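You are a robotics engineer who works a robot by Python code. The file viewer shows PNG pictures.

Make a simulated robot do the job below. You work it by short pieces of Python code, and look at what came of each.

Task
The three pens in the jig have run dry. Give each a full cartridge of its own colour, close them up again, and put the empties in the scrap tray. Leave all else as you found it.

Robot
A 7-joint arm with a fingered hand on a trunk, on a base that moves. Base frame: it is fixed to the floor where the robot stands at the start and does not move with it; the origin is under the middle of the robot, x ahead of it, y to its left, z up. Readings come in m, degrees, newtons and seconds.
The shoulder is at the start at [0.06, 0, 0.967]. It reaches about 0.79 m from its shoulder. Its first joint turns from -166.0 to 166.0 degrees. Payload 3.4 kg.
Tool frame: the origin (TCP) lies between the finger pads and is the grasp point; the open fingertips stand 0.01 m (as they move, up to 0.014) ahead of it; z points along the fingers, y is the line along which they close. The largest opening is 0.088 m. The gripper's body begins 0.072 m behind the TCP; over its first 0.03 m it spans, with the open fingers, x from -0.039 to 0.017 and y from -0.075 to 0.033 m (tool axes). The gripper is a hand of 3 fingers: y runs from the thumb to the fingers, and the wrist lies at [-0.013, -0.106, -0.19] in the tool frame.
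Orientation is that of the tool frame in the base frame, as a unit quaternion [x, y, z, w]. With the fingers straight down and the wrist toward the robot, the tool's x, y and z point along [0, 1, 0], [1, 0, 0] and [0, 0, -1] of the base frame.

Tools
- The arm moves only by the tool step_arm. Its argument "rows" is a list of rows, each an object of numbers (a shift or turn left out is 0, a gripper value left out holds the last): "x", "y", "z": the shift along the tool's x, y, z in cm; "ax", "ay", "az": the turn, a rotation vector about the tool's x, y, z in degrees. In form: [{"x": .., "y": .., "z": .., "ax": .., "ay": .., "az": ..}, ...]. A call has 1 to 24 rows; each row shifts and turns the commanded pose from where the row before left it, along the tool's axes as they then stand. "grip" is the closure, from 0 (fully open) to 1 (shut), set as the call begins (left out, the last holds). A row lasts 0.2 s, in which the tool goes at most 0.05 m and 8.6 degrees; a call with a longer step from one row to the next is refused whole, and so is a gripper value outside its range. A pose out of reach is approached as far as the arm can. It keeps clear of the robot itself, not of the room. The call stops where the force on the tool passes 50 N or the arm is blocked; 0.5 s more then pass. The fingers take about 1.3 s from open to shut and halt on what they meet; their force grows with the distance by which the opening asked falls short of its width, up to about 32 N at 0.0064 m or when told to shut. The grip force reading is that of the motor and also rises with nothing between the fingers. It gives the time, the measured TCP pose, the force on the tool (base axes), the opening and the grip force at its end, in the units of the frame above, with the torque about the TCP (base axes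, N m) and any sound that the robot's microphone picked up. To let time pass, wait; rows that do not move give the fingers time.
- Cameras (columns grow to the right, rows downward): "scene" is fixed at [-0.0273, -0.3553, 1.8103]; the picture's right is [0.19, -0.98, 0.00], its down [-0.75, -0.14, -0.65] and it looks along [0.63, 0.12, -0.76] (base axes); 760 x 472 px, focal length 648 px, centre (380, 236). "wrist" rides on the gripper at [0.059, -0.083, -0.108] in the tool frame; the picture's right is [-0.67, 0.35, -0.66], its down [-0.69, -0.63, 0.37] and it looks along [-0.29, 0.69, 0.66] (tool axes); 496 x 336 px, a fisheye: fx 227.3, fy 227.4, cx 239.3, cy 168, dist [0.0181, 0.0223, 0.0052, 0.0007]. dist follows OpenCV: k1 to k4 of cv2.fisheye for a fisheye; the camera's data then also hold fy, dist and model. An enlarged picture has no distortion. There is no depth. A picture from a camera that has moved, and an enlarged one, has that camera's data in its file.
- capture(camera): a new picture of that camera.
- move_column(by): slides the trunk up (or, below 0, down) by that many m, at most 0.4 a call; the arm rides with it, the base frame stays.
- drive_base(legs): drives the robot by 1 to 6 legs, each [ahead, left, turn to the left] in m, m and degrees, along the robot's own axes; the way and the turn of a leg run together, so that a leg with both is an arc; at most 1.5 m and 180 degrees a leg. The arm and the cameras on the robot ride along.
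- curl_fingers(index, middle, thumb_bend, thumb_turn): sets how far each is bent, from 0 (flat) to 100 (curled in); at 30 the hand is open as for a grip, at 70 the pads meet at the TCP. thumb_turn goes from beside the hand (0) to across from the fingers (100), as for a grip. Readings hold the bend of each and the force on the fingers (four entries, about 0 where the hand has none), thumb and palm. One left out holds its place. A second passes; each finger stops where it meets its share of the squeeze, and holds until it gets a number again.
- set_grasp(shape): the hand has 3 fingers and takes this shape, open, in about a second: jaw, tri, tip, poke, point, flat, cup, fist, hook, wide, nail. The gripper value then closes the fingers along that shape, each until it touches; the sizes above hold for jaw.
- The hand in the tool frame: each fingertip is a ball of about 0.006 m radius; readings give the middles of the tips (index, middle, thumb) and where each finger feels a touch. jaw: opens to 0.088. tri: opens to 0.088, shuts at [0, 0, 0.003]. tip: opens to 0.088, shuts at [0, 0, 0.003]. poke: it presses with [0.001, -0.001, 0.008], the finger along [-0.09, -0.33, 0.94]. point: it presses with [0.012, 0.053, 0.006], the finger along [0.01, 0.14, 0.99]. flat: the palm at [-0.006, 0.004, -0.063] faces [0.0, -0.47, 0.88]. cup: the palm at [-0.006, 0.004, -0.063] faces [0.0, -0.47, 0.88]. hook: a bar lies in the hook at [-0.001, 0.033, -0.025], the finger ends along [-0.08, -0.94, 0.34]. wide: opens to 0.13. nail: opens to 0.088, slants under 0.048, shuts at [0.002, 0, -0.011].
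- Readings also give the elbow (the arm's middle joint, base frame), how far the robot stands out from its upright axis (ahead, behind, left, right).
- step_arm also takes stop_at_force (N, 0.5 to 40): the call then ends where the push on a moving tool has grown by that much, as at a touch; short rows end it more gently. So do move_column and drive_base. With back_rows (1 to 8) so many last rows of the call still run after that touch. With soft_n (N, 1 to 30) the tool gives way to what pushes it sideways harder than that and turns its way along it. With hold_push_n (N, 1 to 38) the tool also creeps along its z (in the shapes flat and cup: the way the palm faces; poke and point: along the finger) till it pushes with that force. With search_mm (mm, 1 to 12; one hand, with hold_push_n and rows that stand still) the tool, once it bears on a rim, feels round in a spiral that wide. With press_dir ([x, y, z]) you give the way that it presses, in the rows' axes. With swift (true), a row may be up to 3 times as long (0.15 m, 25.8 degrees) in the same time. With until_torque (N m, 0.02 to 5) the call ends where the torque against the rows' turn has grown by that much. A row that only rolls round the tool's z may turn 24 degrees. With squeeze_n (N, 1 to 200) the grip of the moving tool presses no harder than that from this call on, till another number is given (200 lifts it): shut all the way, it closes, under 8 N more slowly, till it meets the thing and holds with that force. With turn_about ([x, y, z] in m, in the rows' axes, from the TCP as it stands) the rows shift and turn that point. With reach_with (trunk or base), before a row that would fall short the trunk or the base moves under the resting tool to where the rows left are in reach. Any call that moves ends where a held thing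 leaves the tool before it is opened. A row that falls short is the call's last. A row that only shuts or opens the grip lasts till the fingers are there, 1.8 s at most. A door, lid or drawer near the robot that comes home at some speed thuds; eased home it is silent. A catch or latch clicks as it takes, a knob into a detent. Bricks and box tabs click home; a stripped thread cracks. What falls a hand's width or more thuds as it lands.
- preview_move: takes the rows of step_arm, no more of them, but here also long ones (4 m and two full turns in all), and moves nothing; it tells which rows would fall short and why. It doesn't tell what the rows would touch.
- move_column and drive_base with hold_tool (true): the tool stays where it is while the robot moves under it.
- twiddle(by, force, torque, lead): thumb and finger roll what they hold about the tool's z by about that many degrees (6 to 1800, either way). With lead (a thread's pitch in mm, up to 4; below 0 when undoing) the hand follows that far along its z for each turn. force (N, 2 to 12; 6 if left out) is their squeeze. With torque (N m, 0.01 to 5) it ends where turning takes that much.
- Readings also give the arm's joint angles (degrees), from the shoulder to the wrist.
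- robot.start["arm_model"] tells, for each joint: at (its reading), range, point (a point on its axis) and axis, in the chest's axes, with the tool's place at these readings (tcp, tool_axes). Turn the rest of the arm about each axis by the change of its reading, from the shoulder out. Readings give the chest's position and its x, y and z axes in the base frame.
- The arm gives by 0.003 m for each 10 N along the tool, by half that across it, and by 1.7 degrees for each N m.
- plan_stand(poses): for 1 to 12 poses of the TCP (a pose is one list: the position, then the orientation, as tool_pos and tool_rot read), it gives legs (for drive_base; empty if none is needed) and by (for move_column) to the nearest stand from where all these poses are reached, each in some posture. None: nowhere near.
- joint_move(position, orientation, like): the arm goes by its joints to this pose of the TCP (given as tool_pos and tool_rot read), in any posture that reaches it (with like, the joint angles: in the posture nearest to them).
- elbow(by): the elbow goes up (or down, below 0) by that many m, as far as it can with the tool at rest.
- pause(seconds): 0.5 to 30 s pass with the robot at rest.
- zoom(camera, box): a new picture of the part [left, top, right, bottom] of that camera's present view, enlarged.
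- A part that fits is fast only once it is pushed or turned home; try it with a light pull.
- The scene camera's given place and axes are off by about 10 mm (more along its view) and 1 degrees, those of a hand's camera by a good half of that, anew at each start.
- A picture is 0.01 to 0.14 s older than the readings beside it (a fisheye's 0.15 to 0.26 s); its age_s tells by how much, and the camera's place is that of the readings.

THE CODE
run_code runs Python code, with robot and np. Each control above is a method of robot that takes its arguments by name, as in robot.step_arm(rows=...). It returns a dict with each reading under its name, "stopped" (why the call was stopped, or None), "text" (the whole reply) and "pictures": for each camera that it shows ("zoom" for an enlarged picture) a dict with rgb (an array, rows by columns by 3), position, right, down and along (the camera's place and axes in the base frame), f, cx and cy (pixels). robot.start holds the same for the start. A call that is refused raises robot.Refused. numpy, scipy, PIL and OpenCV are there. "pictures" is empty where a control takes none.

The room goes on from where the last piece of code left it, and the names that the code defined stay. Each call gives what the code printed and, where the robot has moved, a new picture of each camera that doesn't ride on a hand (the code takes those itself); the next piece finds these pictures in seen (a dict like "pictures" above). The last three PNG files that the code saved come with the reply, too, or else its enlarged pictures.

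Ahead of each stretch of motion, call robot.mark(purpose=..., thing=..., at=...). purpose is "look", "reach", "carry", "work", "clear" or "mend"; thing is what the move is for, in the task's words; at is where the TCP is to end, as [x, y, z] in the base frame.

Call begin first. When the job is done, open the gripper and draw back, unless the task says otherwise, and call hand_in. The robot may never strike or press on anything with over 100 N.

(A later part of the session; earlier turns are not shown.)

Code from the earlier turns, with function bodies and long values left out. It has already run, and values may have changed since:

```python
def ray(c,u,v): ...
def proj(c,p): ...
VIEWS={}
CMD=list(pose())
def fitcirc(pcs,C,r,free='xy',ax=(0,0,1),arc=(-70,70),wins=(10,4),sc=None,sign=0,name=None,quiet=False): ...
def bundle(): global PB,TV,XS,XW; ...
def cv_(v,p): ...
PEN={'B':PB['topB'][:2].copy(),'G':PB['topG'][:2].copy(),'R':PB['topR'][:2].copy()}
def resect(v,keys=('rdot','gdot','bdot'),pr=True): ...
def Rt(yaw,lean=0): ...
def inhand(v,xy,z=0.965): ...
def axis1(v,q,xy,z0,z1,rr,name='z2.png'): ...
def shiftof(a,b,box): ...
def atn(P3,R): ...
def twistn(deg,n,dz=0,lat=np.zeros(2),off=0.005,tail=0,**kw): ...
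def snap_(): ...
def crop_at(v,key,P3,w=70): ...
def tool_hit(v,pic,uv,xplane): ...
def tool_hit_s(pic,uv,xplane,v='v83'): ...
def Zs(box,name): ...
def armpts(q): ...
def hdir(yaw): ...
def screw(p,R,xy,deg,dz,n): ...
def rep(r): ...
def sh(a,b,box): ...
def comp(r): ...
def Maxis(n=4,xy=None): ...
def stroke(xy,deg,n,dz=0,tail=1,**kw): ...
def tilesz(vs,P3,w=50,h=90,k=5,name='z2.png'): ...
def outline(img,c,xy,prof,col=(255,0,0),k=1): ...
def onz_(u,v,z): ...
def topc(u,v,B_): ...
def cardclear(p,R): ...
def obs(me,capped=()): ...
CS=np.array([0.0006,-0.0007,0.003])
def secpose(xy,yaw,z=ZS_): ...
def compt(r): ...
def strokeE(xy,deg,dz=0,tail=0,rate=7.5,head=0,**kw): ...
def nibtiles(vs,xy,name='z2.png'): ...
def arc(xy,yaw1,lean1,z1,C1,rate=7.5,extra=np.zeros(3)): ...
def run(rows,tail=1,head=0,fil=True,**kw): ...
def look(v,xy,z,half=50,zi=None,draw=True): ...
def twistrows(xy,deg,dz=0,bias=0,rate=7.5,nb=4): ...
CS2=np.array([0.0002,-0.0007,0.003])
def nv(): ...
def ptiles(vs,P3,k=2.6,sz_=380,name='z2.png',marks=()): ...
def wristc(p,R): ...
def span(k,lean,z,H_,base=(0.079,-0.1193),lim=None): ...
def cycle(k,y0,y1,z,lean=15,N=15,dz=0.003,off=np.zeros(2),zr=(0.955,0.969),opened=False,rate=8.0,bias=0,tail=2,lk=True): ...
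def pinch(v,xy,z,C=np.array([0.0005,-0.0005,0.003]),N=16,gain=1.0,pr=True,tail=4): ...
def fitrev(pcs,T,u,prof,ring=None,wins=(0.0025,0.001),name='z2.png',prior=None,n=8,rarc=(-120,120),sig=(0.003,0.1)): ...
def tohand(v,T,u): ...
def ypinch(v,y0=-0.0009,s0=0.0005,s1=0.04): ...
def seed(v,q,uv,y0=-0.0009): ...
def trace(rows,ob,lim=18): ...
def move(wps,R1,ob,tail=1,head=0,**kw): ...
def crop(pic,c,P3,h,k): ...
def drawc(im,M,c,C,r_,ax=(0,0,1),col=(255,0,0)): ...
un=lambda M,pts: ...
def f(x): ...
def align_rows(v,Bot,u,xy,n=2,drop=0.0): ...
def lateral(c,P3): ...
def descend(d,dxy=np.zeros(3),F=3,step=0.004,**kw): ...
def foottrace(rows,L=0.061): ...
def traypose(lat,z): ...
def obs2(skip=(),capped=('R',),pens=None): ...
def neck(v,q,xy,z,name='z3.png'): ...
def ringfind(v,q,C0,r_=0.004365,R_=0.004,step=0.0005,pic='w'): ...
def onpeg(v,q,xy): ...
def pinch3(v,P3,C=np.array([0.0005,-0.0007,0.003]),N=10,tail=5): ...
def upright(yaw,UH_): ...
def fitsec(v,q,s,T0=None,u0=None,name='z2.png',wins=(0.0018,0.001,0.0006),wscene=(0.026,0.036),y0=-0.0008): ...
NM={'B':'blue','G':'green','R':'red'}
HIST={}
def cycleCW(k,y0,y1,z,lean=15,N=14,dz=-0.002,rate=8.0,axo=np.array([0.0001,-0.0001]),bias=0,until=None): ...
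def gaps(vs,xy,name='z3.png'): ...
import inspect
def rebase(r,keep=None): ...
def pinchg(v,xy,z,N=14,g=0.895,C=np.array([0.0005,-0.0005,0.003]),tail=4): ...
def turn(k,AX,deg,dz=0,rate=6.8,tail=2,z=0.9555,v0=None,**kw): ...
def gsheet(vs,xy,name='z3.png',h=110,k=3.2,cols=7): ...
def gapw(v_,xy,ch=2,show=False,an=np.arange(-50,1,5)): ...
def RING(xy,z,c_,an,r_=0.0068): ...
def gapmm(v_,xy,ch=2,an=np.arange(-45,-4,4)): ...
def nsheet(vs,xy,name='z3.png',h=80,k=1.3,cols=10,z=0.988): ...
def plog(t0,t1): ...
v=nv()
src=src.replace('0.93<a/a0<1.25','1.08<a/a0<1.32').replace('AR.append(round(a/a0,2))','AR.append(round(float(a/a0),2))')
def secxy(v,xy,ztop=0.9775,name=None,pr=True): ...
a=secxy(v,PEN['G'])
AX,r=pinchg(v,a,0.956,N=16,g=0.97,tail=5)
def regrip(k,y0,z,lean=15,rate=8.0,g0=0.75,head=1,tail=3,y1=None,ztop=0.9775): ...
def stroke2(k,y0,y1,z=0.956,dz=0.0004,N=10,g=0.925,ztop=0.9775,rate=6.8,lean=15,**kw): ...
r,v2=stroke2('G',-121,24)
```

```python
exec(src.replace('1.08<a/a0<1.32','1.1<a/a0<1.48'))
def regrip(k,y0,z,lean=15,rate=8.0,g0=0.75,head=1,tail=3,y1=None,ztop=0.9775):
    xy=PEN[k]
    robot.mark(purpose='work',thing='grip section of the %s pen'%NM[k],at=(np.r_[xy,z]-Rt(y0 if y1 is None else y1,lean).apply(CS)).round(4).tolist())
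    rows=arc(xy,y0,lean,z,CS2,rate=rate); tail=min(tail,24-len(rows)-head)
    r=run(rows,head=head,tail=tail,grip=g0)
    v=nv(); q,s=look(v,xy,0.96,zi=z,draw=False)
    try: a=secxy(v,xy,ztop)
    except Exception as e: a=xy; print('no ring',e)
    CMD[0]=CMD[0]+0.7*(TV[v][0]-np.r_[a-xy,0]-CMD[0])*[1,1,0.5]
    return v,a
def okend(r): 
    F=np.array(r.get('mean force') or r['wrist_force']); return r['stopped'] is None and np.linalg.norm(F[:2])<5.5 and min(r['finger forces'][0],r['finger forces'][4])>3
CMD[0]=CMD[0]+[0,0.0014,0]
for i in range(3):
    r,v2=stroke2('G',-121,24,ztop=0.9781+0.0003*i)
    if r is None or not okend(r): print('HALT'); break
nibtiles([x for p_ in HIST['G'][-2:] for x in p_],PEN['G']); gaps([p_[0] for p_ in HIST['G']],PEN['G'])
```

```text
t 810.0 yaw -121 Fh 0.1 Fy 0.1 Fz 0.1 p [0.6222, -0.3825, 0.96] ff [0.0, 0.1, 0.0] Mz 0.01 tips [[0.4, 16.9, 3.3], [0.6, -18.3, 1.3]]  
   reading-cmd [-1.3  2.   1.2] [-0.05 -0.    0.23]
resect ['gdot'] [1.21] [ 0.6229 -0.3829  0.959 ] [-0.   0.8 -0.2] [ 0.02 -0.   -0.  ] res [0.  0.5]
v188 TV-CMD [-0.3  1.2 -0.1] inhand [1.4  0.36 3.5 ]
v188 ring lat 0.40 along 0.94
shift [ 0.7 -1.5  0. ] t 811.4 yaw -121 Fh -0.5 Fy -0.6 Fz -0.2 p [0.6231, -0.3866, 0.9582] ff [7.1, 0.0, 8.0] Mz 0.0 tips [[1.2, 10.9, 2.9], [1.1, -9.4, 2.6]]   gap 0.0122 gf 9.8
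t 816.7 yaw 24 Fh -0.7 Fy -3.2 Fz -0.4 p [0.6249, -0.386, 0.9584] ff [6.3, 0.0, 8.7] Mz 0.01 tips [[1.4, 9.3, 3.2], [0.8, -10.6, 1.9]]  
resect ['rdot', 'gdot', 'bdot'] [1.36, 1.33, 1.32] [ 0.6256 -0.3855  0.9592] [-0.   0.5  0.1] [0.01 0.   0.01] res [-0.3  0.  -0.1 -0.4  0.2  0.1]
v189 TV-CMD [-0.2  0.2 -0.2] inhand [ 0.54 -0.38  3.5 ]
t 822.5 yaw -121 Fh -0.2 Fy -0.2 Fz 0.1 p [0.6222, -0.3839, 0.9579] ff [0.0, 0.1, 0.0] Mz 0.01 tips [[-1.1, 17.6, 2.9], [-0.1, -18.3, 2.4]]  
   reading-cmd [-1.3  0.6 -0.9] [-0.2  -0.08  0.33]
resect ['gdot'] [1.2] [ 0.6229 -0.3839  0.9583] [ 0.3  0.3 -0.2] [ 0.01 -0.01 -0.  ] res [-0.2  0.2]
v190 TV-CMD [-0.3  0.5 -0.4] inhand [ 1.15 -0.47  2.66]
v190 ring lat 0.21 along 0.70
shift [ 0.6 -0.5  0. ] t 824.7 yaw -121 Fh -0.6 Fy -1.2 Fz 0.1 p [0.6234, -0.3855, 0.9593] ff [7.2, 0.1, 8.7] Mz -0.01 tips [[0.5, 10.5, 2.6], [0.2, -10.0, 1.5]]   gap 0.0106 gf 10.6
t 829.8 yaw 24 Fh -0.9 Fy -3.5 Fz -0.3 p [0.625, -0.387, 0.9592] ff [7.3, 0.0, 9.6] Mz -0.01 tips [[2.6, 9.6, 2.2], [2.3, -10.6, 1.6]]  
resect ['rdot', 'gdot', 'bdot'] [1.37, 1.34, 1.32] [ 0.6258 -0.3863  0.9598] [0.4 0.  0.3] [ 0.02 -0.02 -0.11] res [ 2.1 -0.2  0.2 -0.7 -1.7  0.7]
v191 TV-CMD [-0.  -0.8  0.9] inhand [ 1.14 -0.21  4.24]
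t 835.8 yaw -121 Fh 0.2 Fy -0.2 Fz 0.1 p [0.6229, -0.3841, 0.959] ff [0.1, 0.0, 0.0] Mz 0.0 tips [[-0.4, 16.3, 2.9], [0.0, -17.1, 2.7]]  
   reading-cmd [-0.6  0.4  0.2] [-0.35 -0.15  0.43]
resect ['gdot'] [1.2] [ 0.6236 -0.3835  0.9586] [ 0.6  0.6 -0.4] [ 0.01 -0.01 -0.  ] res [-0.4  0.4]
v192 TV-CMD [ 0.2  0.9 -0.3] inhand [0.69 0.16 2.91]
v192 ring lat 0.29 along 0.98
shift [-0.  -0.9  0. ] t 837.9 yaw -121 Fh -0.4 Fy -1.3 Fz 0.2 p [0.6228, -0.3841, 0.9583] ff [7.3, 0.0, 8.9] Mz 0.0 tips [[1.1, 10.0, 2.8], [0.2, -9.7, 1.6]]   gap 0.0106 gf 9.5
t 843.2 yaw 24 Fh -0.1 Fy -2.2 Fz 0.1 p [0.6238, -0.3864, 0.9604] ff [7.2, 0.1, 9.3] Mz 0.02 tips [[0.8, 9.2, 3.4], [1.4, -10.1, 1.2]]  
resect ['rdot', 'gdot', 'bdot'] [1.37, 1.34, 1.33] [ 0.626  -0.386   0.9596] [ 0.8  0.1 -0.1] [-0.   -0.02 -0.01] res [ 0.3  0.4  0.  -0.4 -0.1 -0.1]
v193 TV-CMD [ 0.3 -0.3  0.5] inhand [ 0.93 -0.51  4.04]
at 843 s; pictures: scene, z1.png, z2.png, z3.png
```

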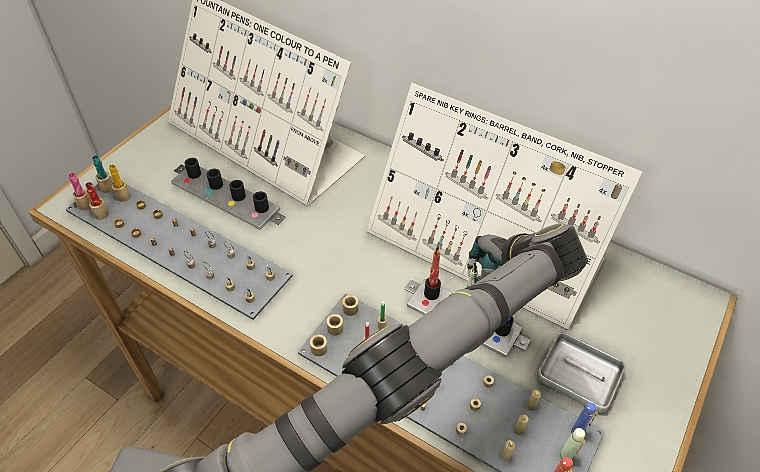

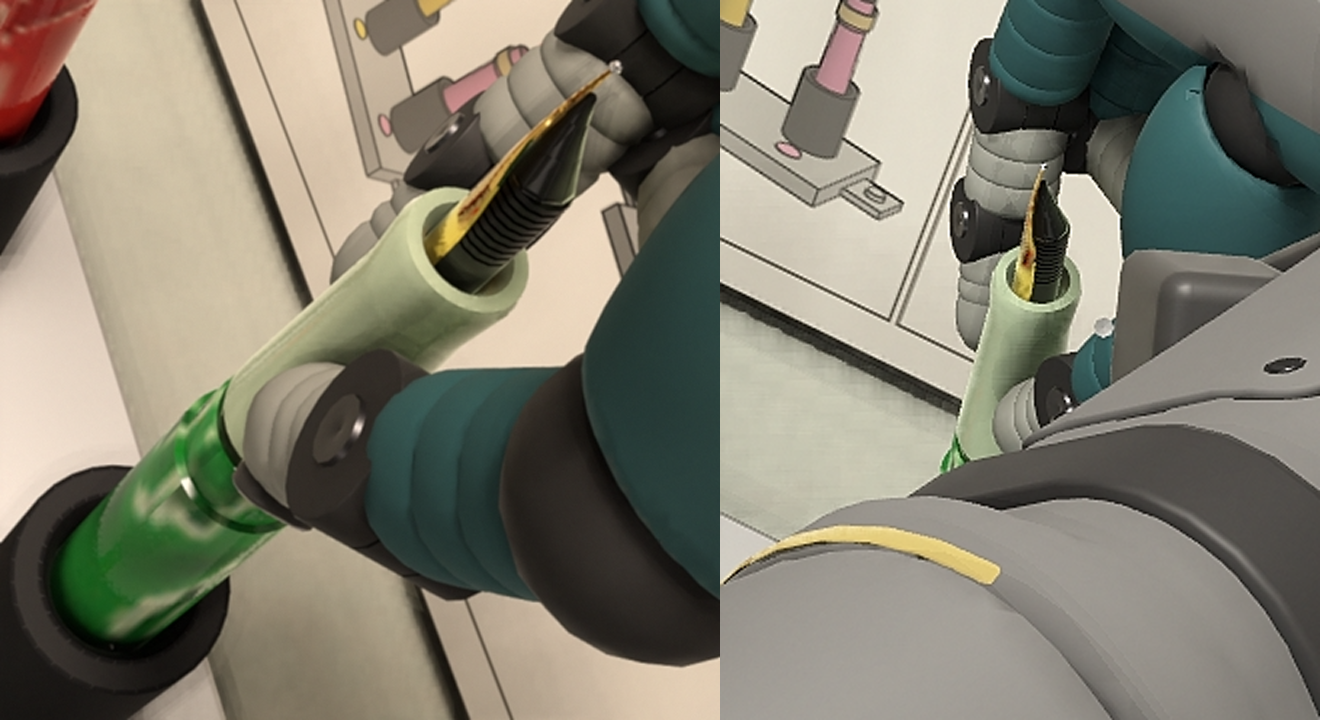

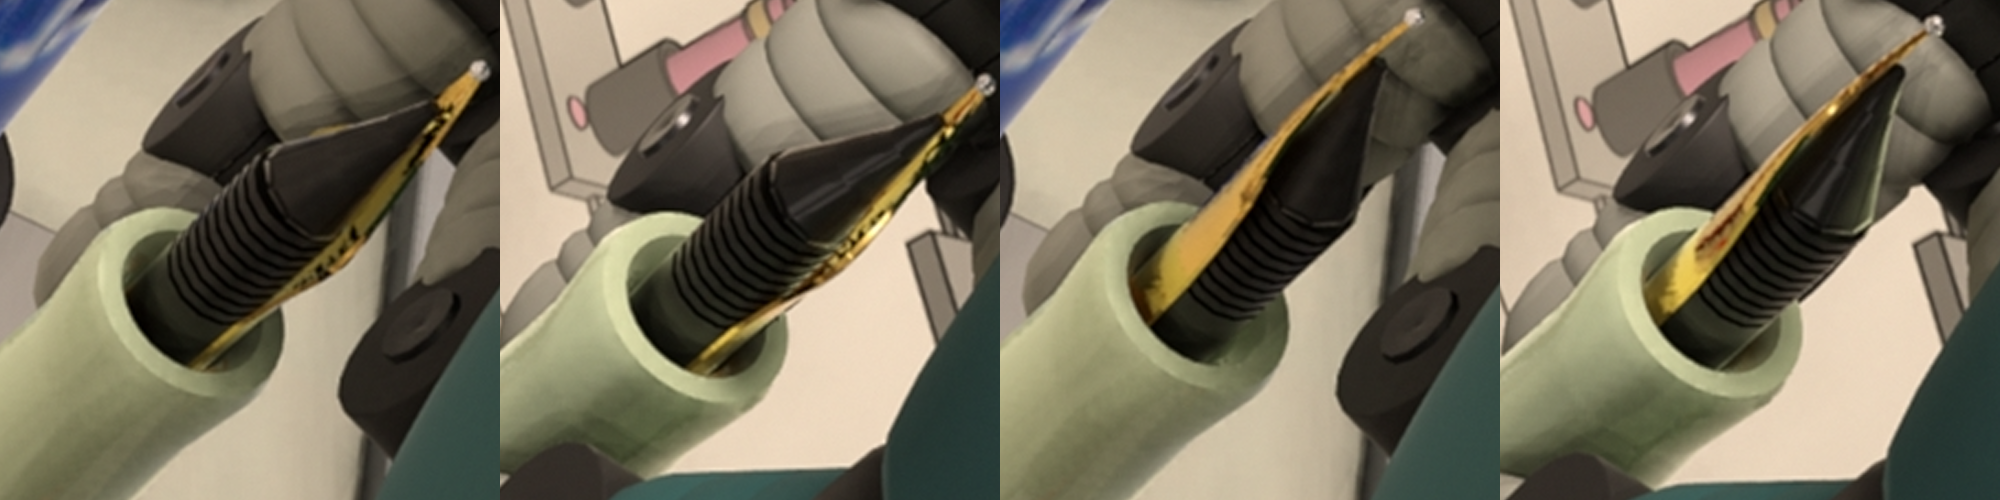

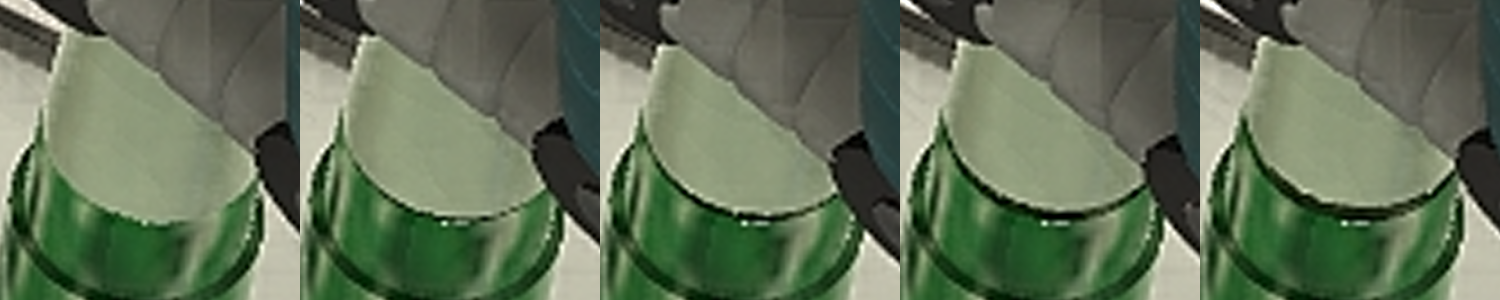

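```python
for i in range(3):
    r,v2=stroke2('G',-121,24,z=0.9565,ztop=0.9792+0.0003*i)
    if r is None or not okend(r): print('HALT'); break
nibtiles([x for p_ in HIST['G'][-2:] for x in p_],PEN['G']); gaps([p_[0] for p_ in HIST['G'][-5:]],PEN['G'])
```

```text
t 849.0 yaw -121 Fh 0.1 Fy -0.2 Fz 0.2 p [0.624, -0.3842, 0.9601] ff [0.0, 0.0, 0.0] Mz 0.0 tips [[0.6, 16.7, 3.3], [-0.3, -18.0, 3.5]]  
   reading-cmd [0.5 0.3 0.8] [ 0.06 -0.03  0.25]
resect ['gdot'] [1.19] [ 0.6237 -0.3832  0.9592] [-0.   1.1 -0.3] [ 0.03 -0.   -0.01] res [0.  0.7]
v194 TV-CMD [ 0.1  1.3 -0.3] inhand [0.74 0.54 2.98]
v194 ring lat 0.49 along 0.96
shift [-0.  -1.4  0. ] t 850.6 yaw -121 Fh 0.1 Fy 0.8 Fz -0.2 p [0.6248, -0.3849, 0.9593] ff [8.4, 0.1, 7.9] Mz 0.0 tips [[0.9, 9.2, 2.6], [-0.1, -10.4, 1.7]]   gap 0.0103 gf 9.6
t 856.5 yaw 24 Fh -0.1 Fy -0.9 Fz 1.1 p [0.6269, -0.3855, 0.9593] ff [8.0, 0.1, 9.6] Mz -0.01 tips [[0.7, 7.8, 3.3], [1.1, -12.1, 3.0]]  
resect ['rdot', 'gdot'] [1.37, 1.34] [ 0.6262 -0.385   0.9596] [ 0.1  0.4 -0.1] [ 0. -0.  0.] res [-0.1  0.5 -0.  -0.6]
v195 TV-CMD [ 0.5  0.8 -0.2] inhand [ 0.33 -1.16  3.28]
t 863.1 yaw -121 Fh 0.1 Fy -0.2 Fz -0.1 p [0.6223, -0.384, 0.9594] ff [0.1, 0.1, 0.0] Mz -0.01 tips [[0.1, 16.9, 2.0], [-0.4, -18.0, 3.3]]  
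   reading-cmd [-1.2  0.5  0.1] [ 0.17 -0.06  0.26]
resect ['gdot'] [1.19] [ 0.6235 -0.3836  0.9591] [ 0.3  0.7 -0.3] [ 0.02 -0.01 -0.  ] res [-0.2  0.5]
v196 TV-CMD [ 0.3  0.8 -0.2] inhand [0.68 0.12 2.91]
v196 ring lat 0.23 along 1.16
shift [-0.  -0.8  0. ] t 865.0 yaw -121 Fh 0.7 Fy 0.1 Fz 0.3 p [0.6236, -0.3862, 0.9603] ff [7.8, 0.0, 8.1] Mz -0.03 tips [[1.4, 10.0, 3.2], [0.3, -9.6, 2.6]]   gap 0.0112 gf 9.7
t 870.4 yaw 24 Fh 2.0 Fy -0.1 Fz 0.9 p [0.6247, -0.3847, 0.9608] ff [7.9, 0.0, 8.6] Mz 0.0 tips [[0.9, 8.2, 3.0], [1.5, -11.6, 1.3]]  
resect ['rdot', 'gdot', 'bdot'] [1.37, 1.34, 1.32] [ 0.6253 -0.3845  0.9602] [0.1 1.  0.1] [ 0.02 -0.    0.  ] res [-0.3 -0.  -0.1 -0.3  0.  -0.1]
v197 TV-CMD [-0.4  1.2  0.6] inhand [-0.68 -0.48  3.69]
t 876.2 yaw -121 Fh 0.0 Fy -0.4 Fz 0.1 p [0.624, -0.384, 0.9599] ff [0.0, 0.0, 0.1] Mz 0.0 tips [[-0.6, 17.2, 2.9], [0.1, -17.9, 2.6]]  
   reading-cmd [0.5 0.5 0.6] [-0.08 -0.11  0.24]
resect ['gdot'] [1.19] [ 0.6237 -0.3839  0.9595] [ 0.   0.5 -0.1] [ 0.01 -0.   -0.  ] res [-0.   0.3]
v198 TV-CMD [0.1 0.5 0. ] inhand [ 0.3  -0.03  3.19]
v198 ring lat 0.27 along 0.88
shift [-0.2 -0.5  0. ] t 878.1 yaw -121 Fh -0.3 Fy -0.2 Fz 0.1 p [0.6247, -0.3847, 0.9595] ff [7.6, 0.1, 7.7] Mz -0.05 tips [[0.7, 10.7, 3.7], [0.2, -9.9, 1.4]]   gap 0.0117 gf 10.0
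t 883.5 yaw 25 Fh 2.4 Fy -2.2 Fz -0.2 p [0.6244, -0.3838, 0.9617] ff [5.0, 0.1, 6.9] Mz 0.0 tips [[0.4, 8.8, 3.1], [0.6, -10.6, 2.0]]  
resect ['rdot', 'gdot', 'bdot'] [1.37, 1.33, 1.33] [ 0.6252 -0.3843  0.9605] [-0.1  0.7 -0.1] [ 0.02  0.   -0.03] res [ 0.5  0.1 -0.1 -0.3 -0.7  0. ]
v199 TV-CMD [-0.5  1.2  0.6] inhand [-0.89 -0.46  3.91]
at 884 s; pictures: scene, z1.png, z2.png, z3.png
```

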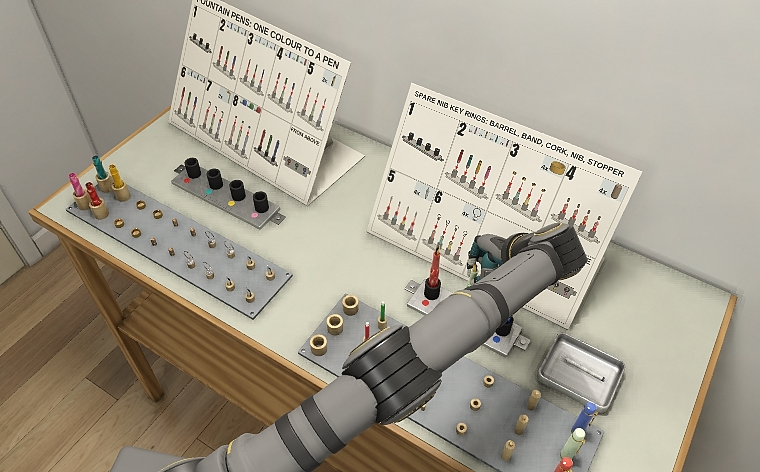

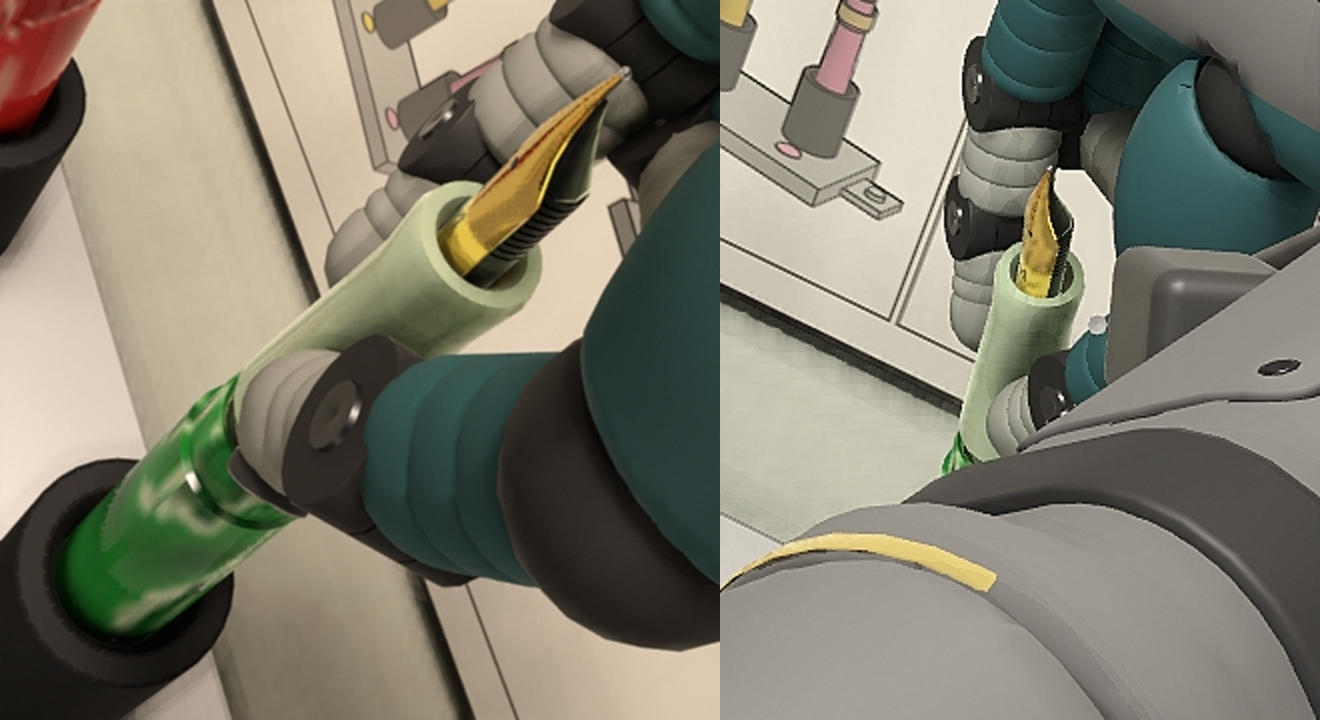

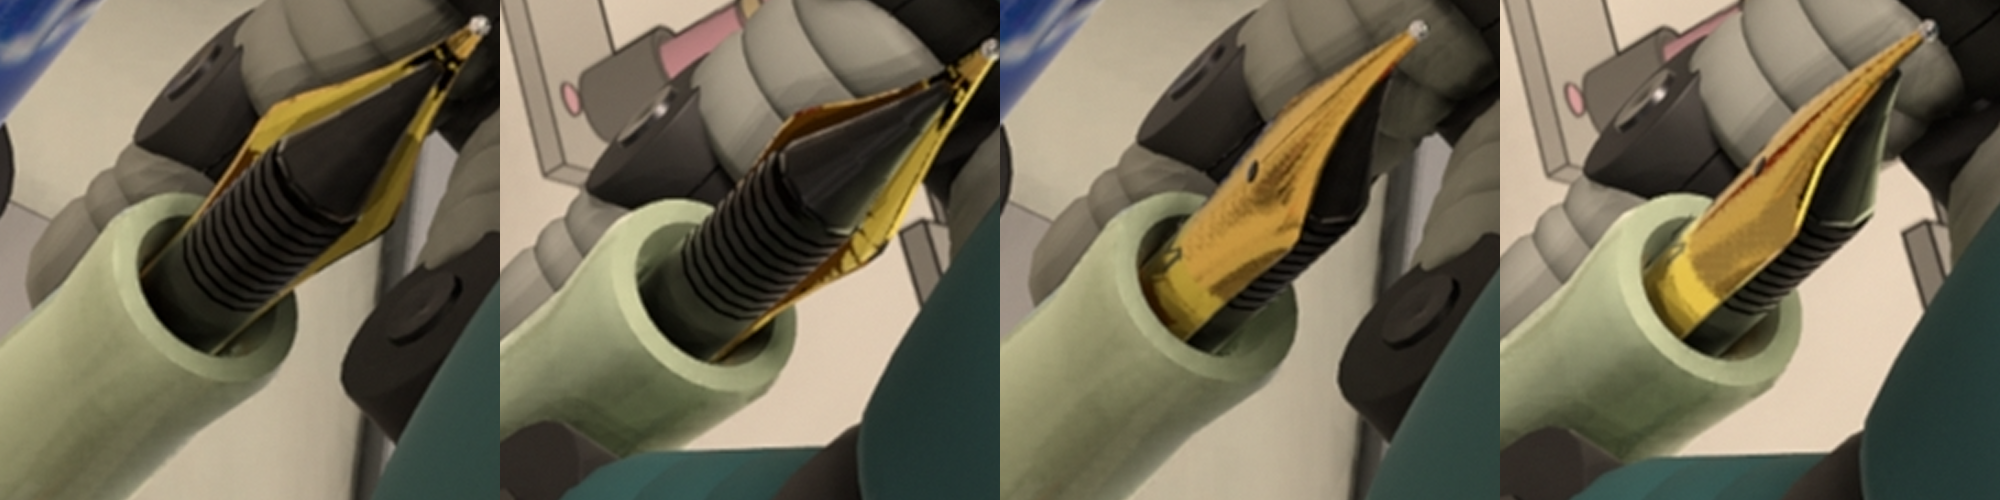

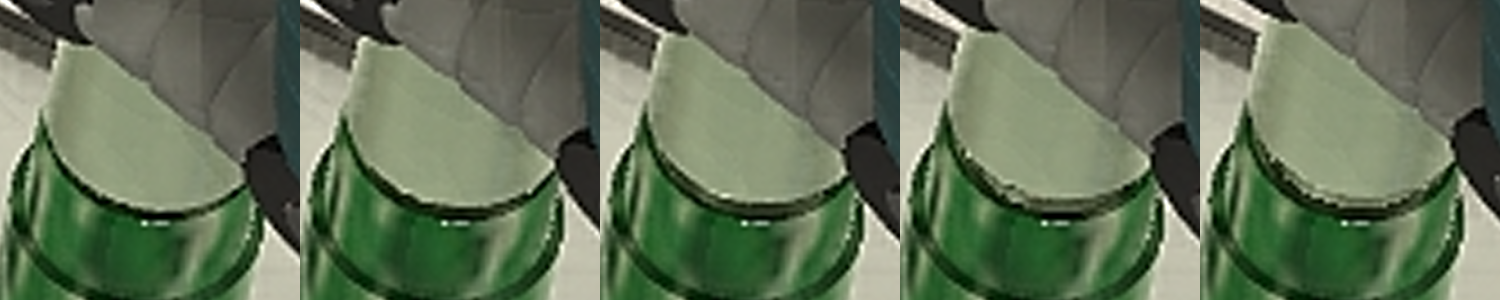

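```python
for i,dz in enumerate((0.0005,0.0032)):
    r,v2=stroke2('G',-121,24,z=0.957,ztop=0.980+0.0003*i,dz=dz,N=11,g=0.935)
    if r is None or not okend(r): print('HALT'); break
nibtiles([x for p_ in HIST['G'][-2:] for x in p_],PEN['G']); gaps([p_[0] for p_ in HIST['G'][-4:]]+[v2],PEN['G'])
```

```text
t 889.3 yaw -121 Fh -0.5 Fy -0.1 Fz 0.3 p [0.6244, -0.3833, 0.9594] ff [0.0, 0.1, 0.0] Mz -0.01 tips [[-0.3, 16.9, 2.9], [0.0, -16.8, 3.2]]  
   reading-cmd [ 0.9  1.2 -0.4] [-0.1  -0.11  0.45]
resect ['gdot'] [1.21] [ 0.6237 -0.3834  0.9597] [-0.1  0.5 -0.1] [ 0.01  0.   -0.  ] res [0.1 0.3]
v200 TV-CMD [ 0.   0.8 -0. ] inhand [0.59 0.31 2.98]
v200 ring lat 0.34 along 1.32
shift [-0.1 -1.   0. ] t 891.4 yaw -120 Fh -0.3 Fy -0.7 Fz 0.0 p [0.6239, -0.3852, 0.9605] ff [8.2, 0.0, 9.2] Mz -0.04 tips [[0.3, 9.7, 3.5], [0.6, -10.9, 2.2]]   gap 0.0122 gf 11.4
t 896.5 yaw 24 Fh 3.1 Fy -1.9 Fz 1.1 p [0.6241, -0.3868, 0.9603] ff [7.6, 0.0, 10.0] Mz -0.03 tips [[0.8, 8.1, 2.6], [1.7, -9.8, 1.9]]  
resect ['rdot', 'gdot', 'bdot'] [1.38, 1.34, 1.32] [ 0.6254 -0.385   0.9606] [0.4 0.7 0.2] [ 0.05 -0.02 -0.14] res [ 2.6 -0.4  0.1 -0.9 -2.4  0.7]
v201 TV-CMD [-0.4  0.7  0.4] inhand [-0.14 -0.4   3.72]
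t 902.3 yaw -121 Fh -0.1 Fy -0.2 Fz 0.4 p [0.625, -0.3846, 0.9599] ff [0.0, 0.1, 0.0] Mz 0.01 tips [[0.2, 17.0, 3.6], [0.4, -18.1, 2.4]]  
   reading-cmd [ 1.5 -0.1  0.1] [-0.02 -0.38  0.12]
resect ['gdot'] [1.2] [ 0.6236 -0.3847  0.9601] [-0.4 -0.3  0.2] [-0.01  0.01  0.  ] res [ 0.3 -0.2]
v202 TV-CMD [-0.2 -0.2  0.3] inhand [-0.08 -0.82  3.23]
v202 ring lat 0.41 along 1.42
shift [-0.   0.2  0. ] t 904.2 yaw -121 Fh -0.0 Fy 0.5 Fz -0.2 p [0.6227, -0.3855, 0.9589] ff [9.7, 0.0, 9.1] Mz 0.01 tips [[0.4, 8.5, 3.6], [-0.5, -11.4, 2.0]]   gap 0.009 gf 11.5
t 909.3 yaw 24 Fh 0.4 Fy -2.0 Fz -2.2 p [0.6253, -0.3855, 0.962] ff [8.2, 0.0, 10.1] Mz 0.01 tips [[0.4, 8.5, 3.6], [1.7, -10.7, 1.2]]  
resect ['rdot', 'gdot', 'bdot'] [1.39, 1.35, 1.34] [ 0.6257 -0.3847  0.962 ] [ 0.4  1.1 -0.3] [ 0.05 -0.02 -0.11] res [ 1.9  0.2 -0.  -0.6 -2.  -0.1]
v203 TV-CMD [-0.1  0.7 -1.2] inhand [-0.62 -0.83  5.  ]
at 909 s; pictures: scene, z1.png, z2.png, z3.png
```

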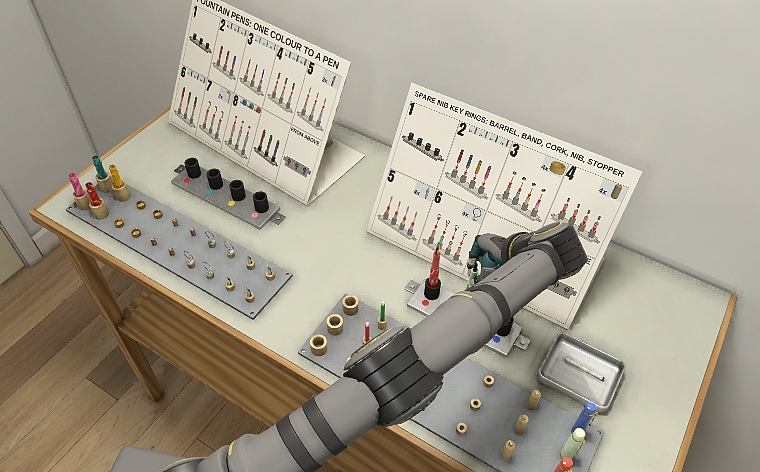

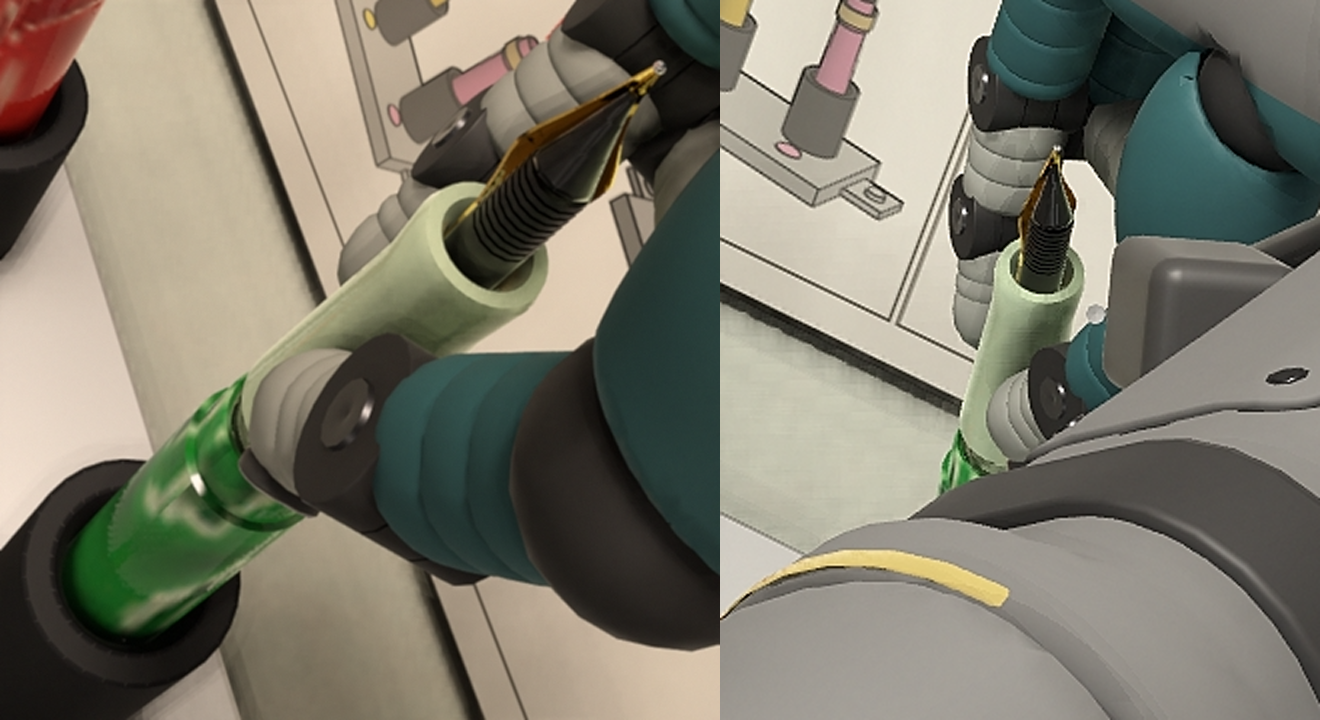

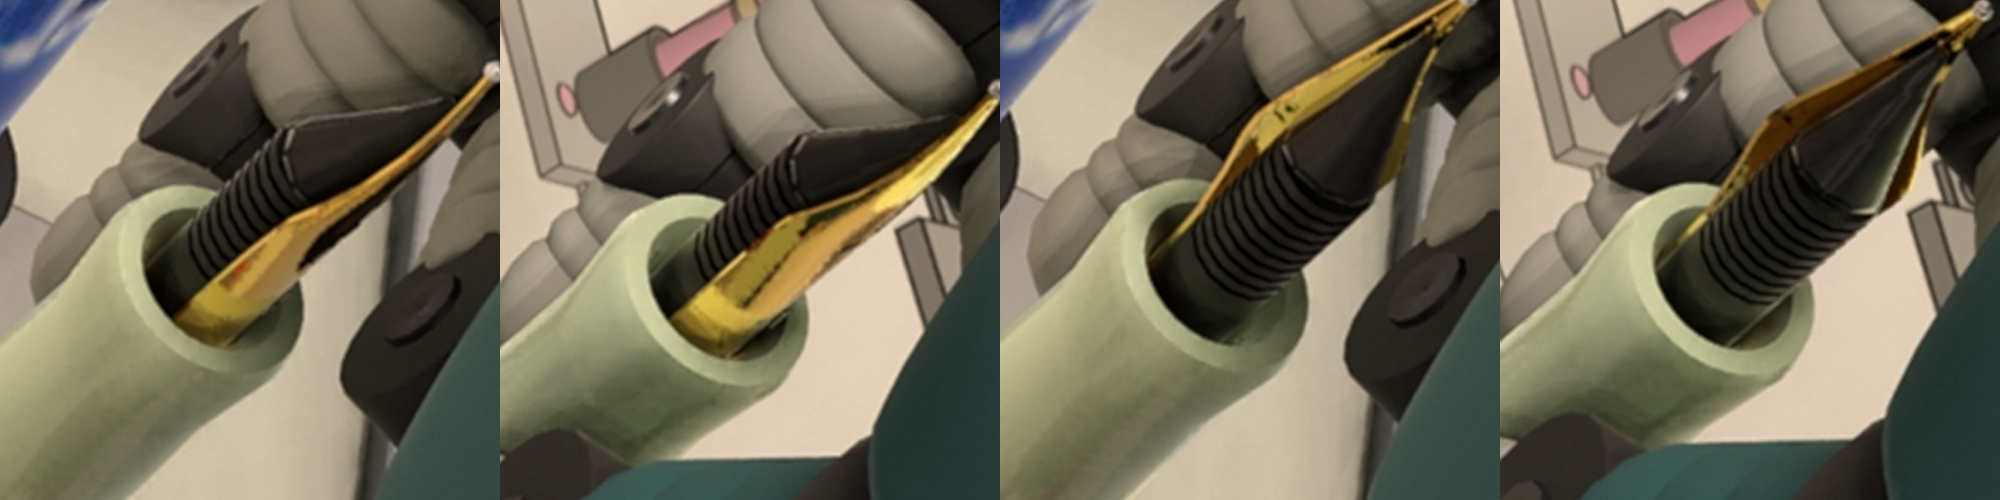

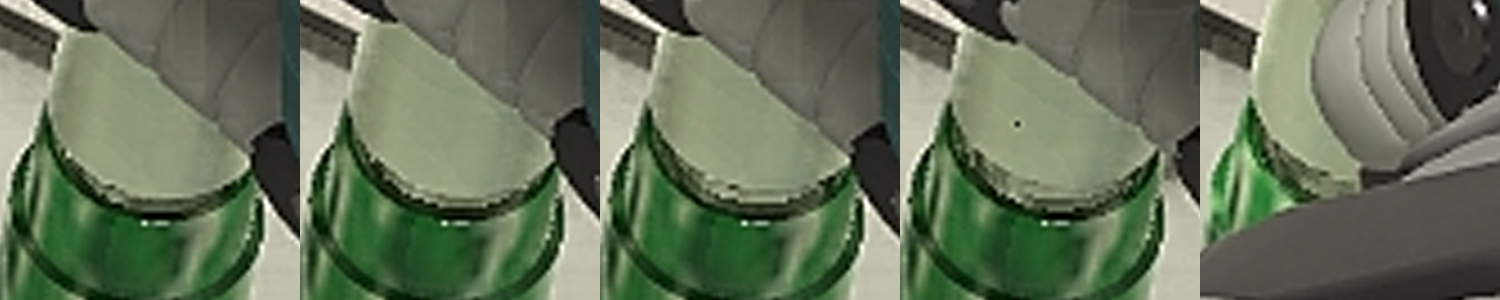

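```python
r,v2=stroke2('G',-121,-51,z=0.9575,ztop=0.9806,dz=0.0035,N=11,g=0.935,tail=3)
gaps([p_[0] for p_ in HIST['G'][-2:]]+[v2],PEN['G'])
```

```text
t 915.1 yaw -121 Fh 0.2 Fy -0.3 Fz -0.2 p [0.6224, -0.3836, 0.96] ff [0.1, 0.0, 0.0] Mz -0.01 tips [[0.5, 17.6, 3.4], [0.7, -17.9, 2.0]]  
   reading-cmd [-1.1  0.9 -0.3] [-0.11 -0.22  0.24]
resect ['gdot'] [1.2] [ 0.6235 -0.3832  0.9598] [ 0.6  1.  -0.5] [ 0.02 -0.02 -0.01] res [-0.4  0.7]
v204 TV-CMD [ 0.2  1.1 -0.5] inhand [0.99 0.38 2.64]
v204 ring lat 0.26 along 1.47
shift [ 0.1 -1.1  0. ] t 917.3 yaw -121 Fh -0.0 Fy 0.8 Fz 0.3 p [0.6242, -0.3854, 0.96] ff [10.1, 0.0, 8.9] Mz -0.03 tips [[1.0, 8.9, 2.6], [-0.1, -10.7, 1.5]]   gap 0.0098 gf 10.7
t 920.4 yaw -51 Fh 0.4 Fy -0.4 Fz 0.1 p [0.6234, -0.3844, 0.9642] ff [10.2, 0.1, 9.9] Mz 0.02 tips [[0.2, 9.2, 3.4], [-0.1, -10.7, 1.5]]  
resect ['rdot', 'gdot', 'bdot'] [1.31, 1.32, 1.32] [ 0.6237 -0.3844  0.9642] [0.2 1.3 0.1] [ 0.03 -0.   -0.02] res [-0.6 -0.3 -0.4  0.   0.4  0.3]
v205 TV-CMD [-0.4  1.6  0.6] inhand [-0.99  0.68  6.71]
at 920 s; pictures: scene, z1.png, z2.png, z3.png
```

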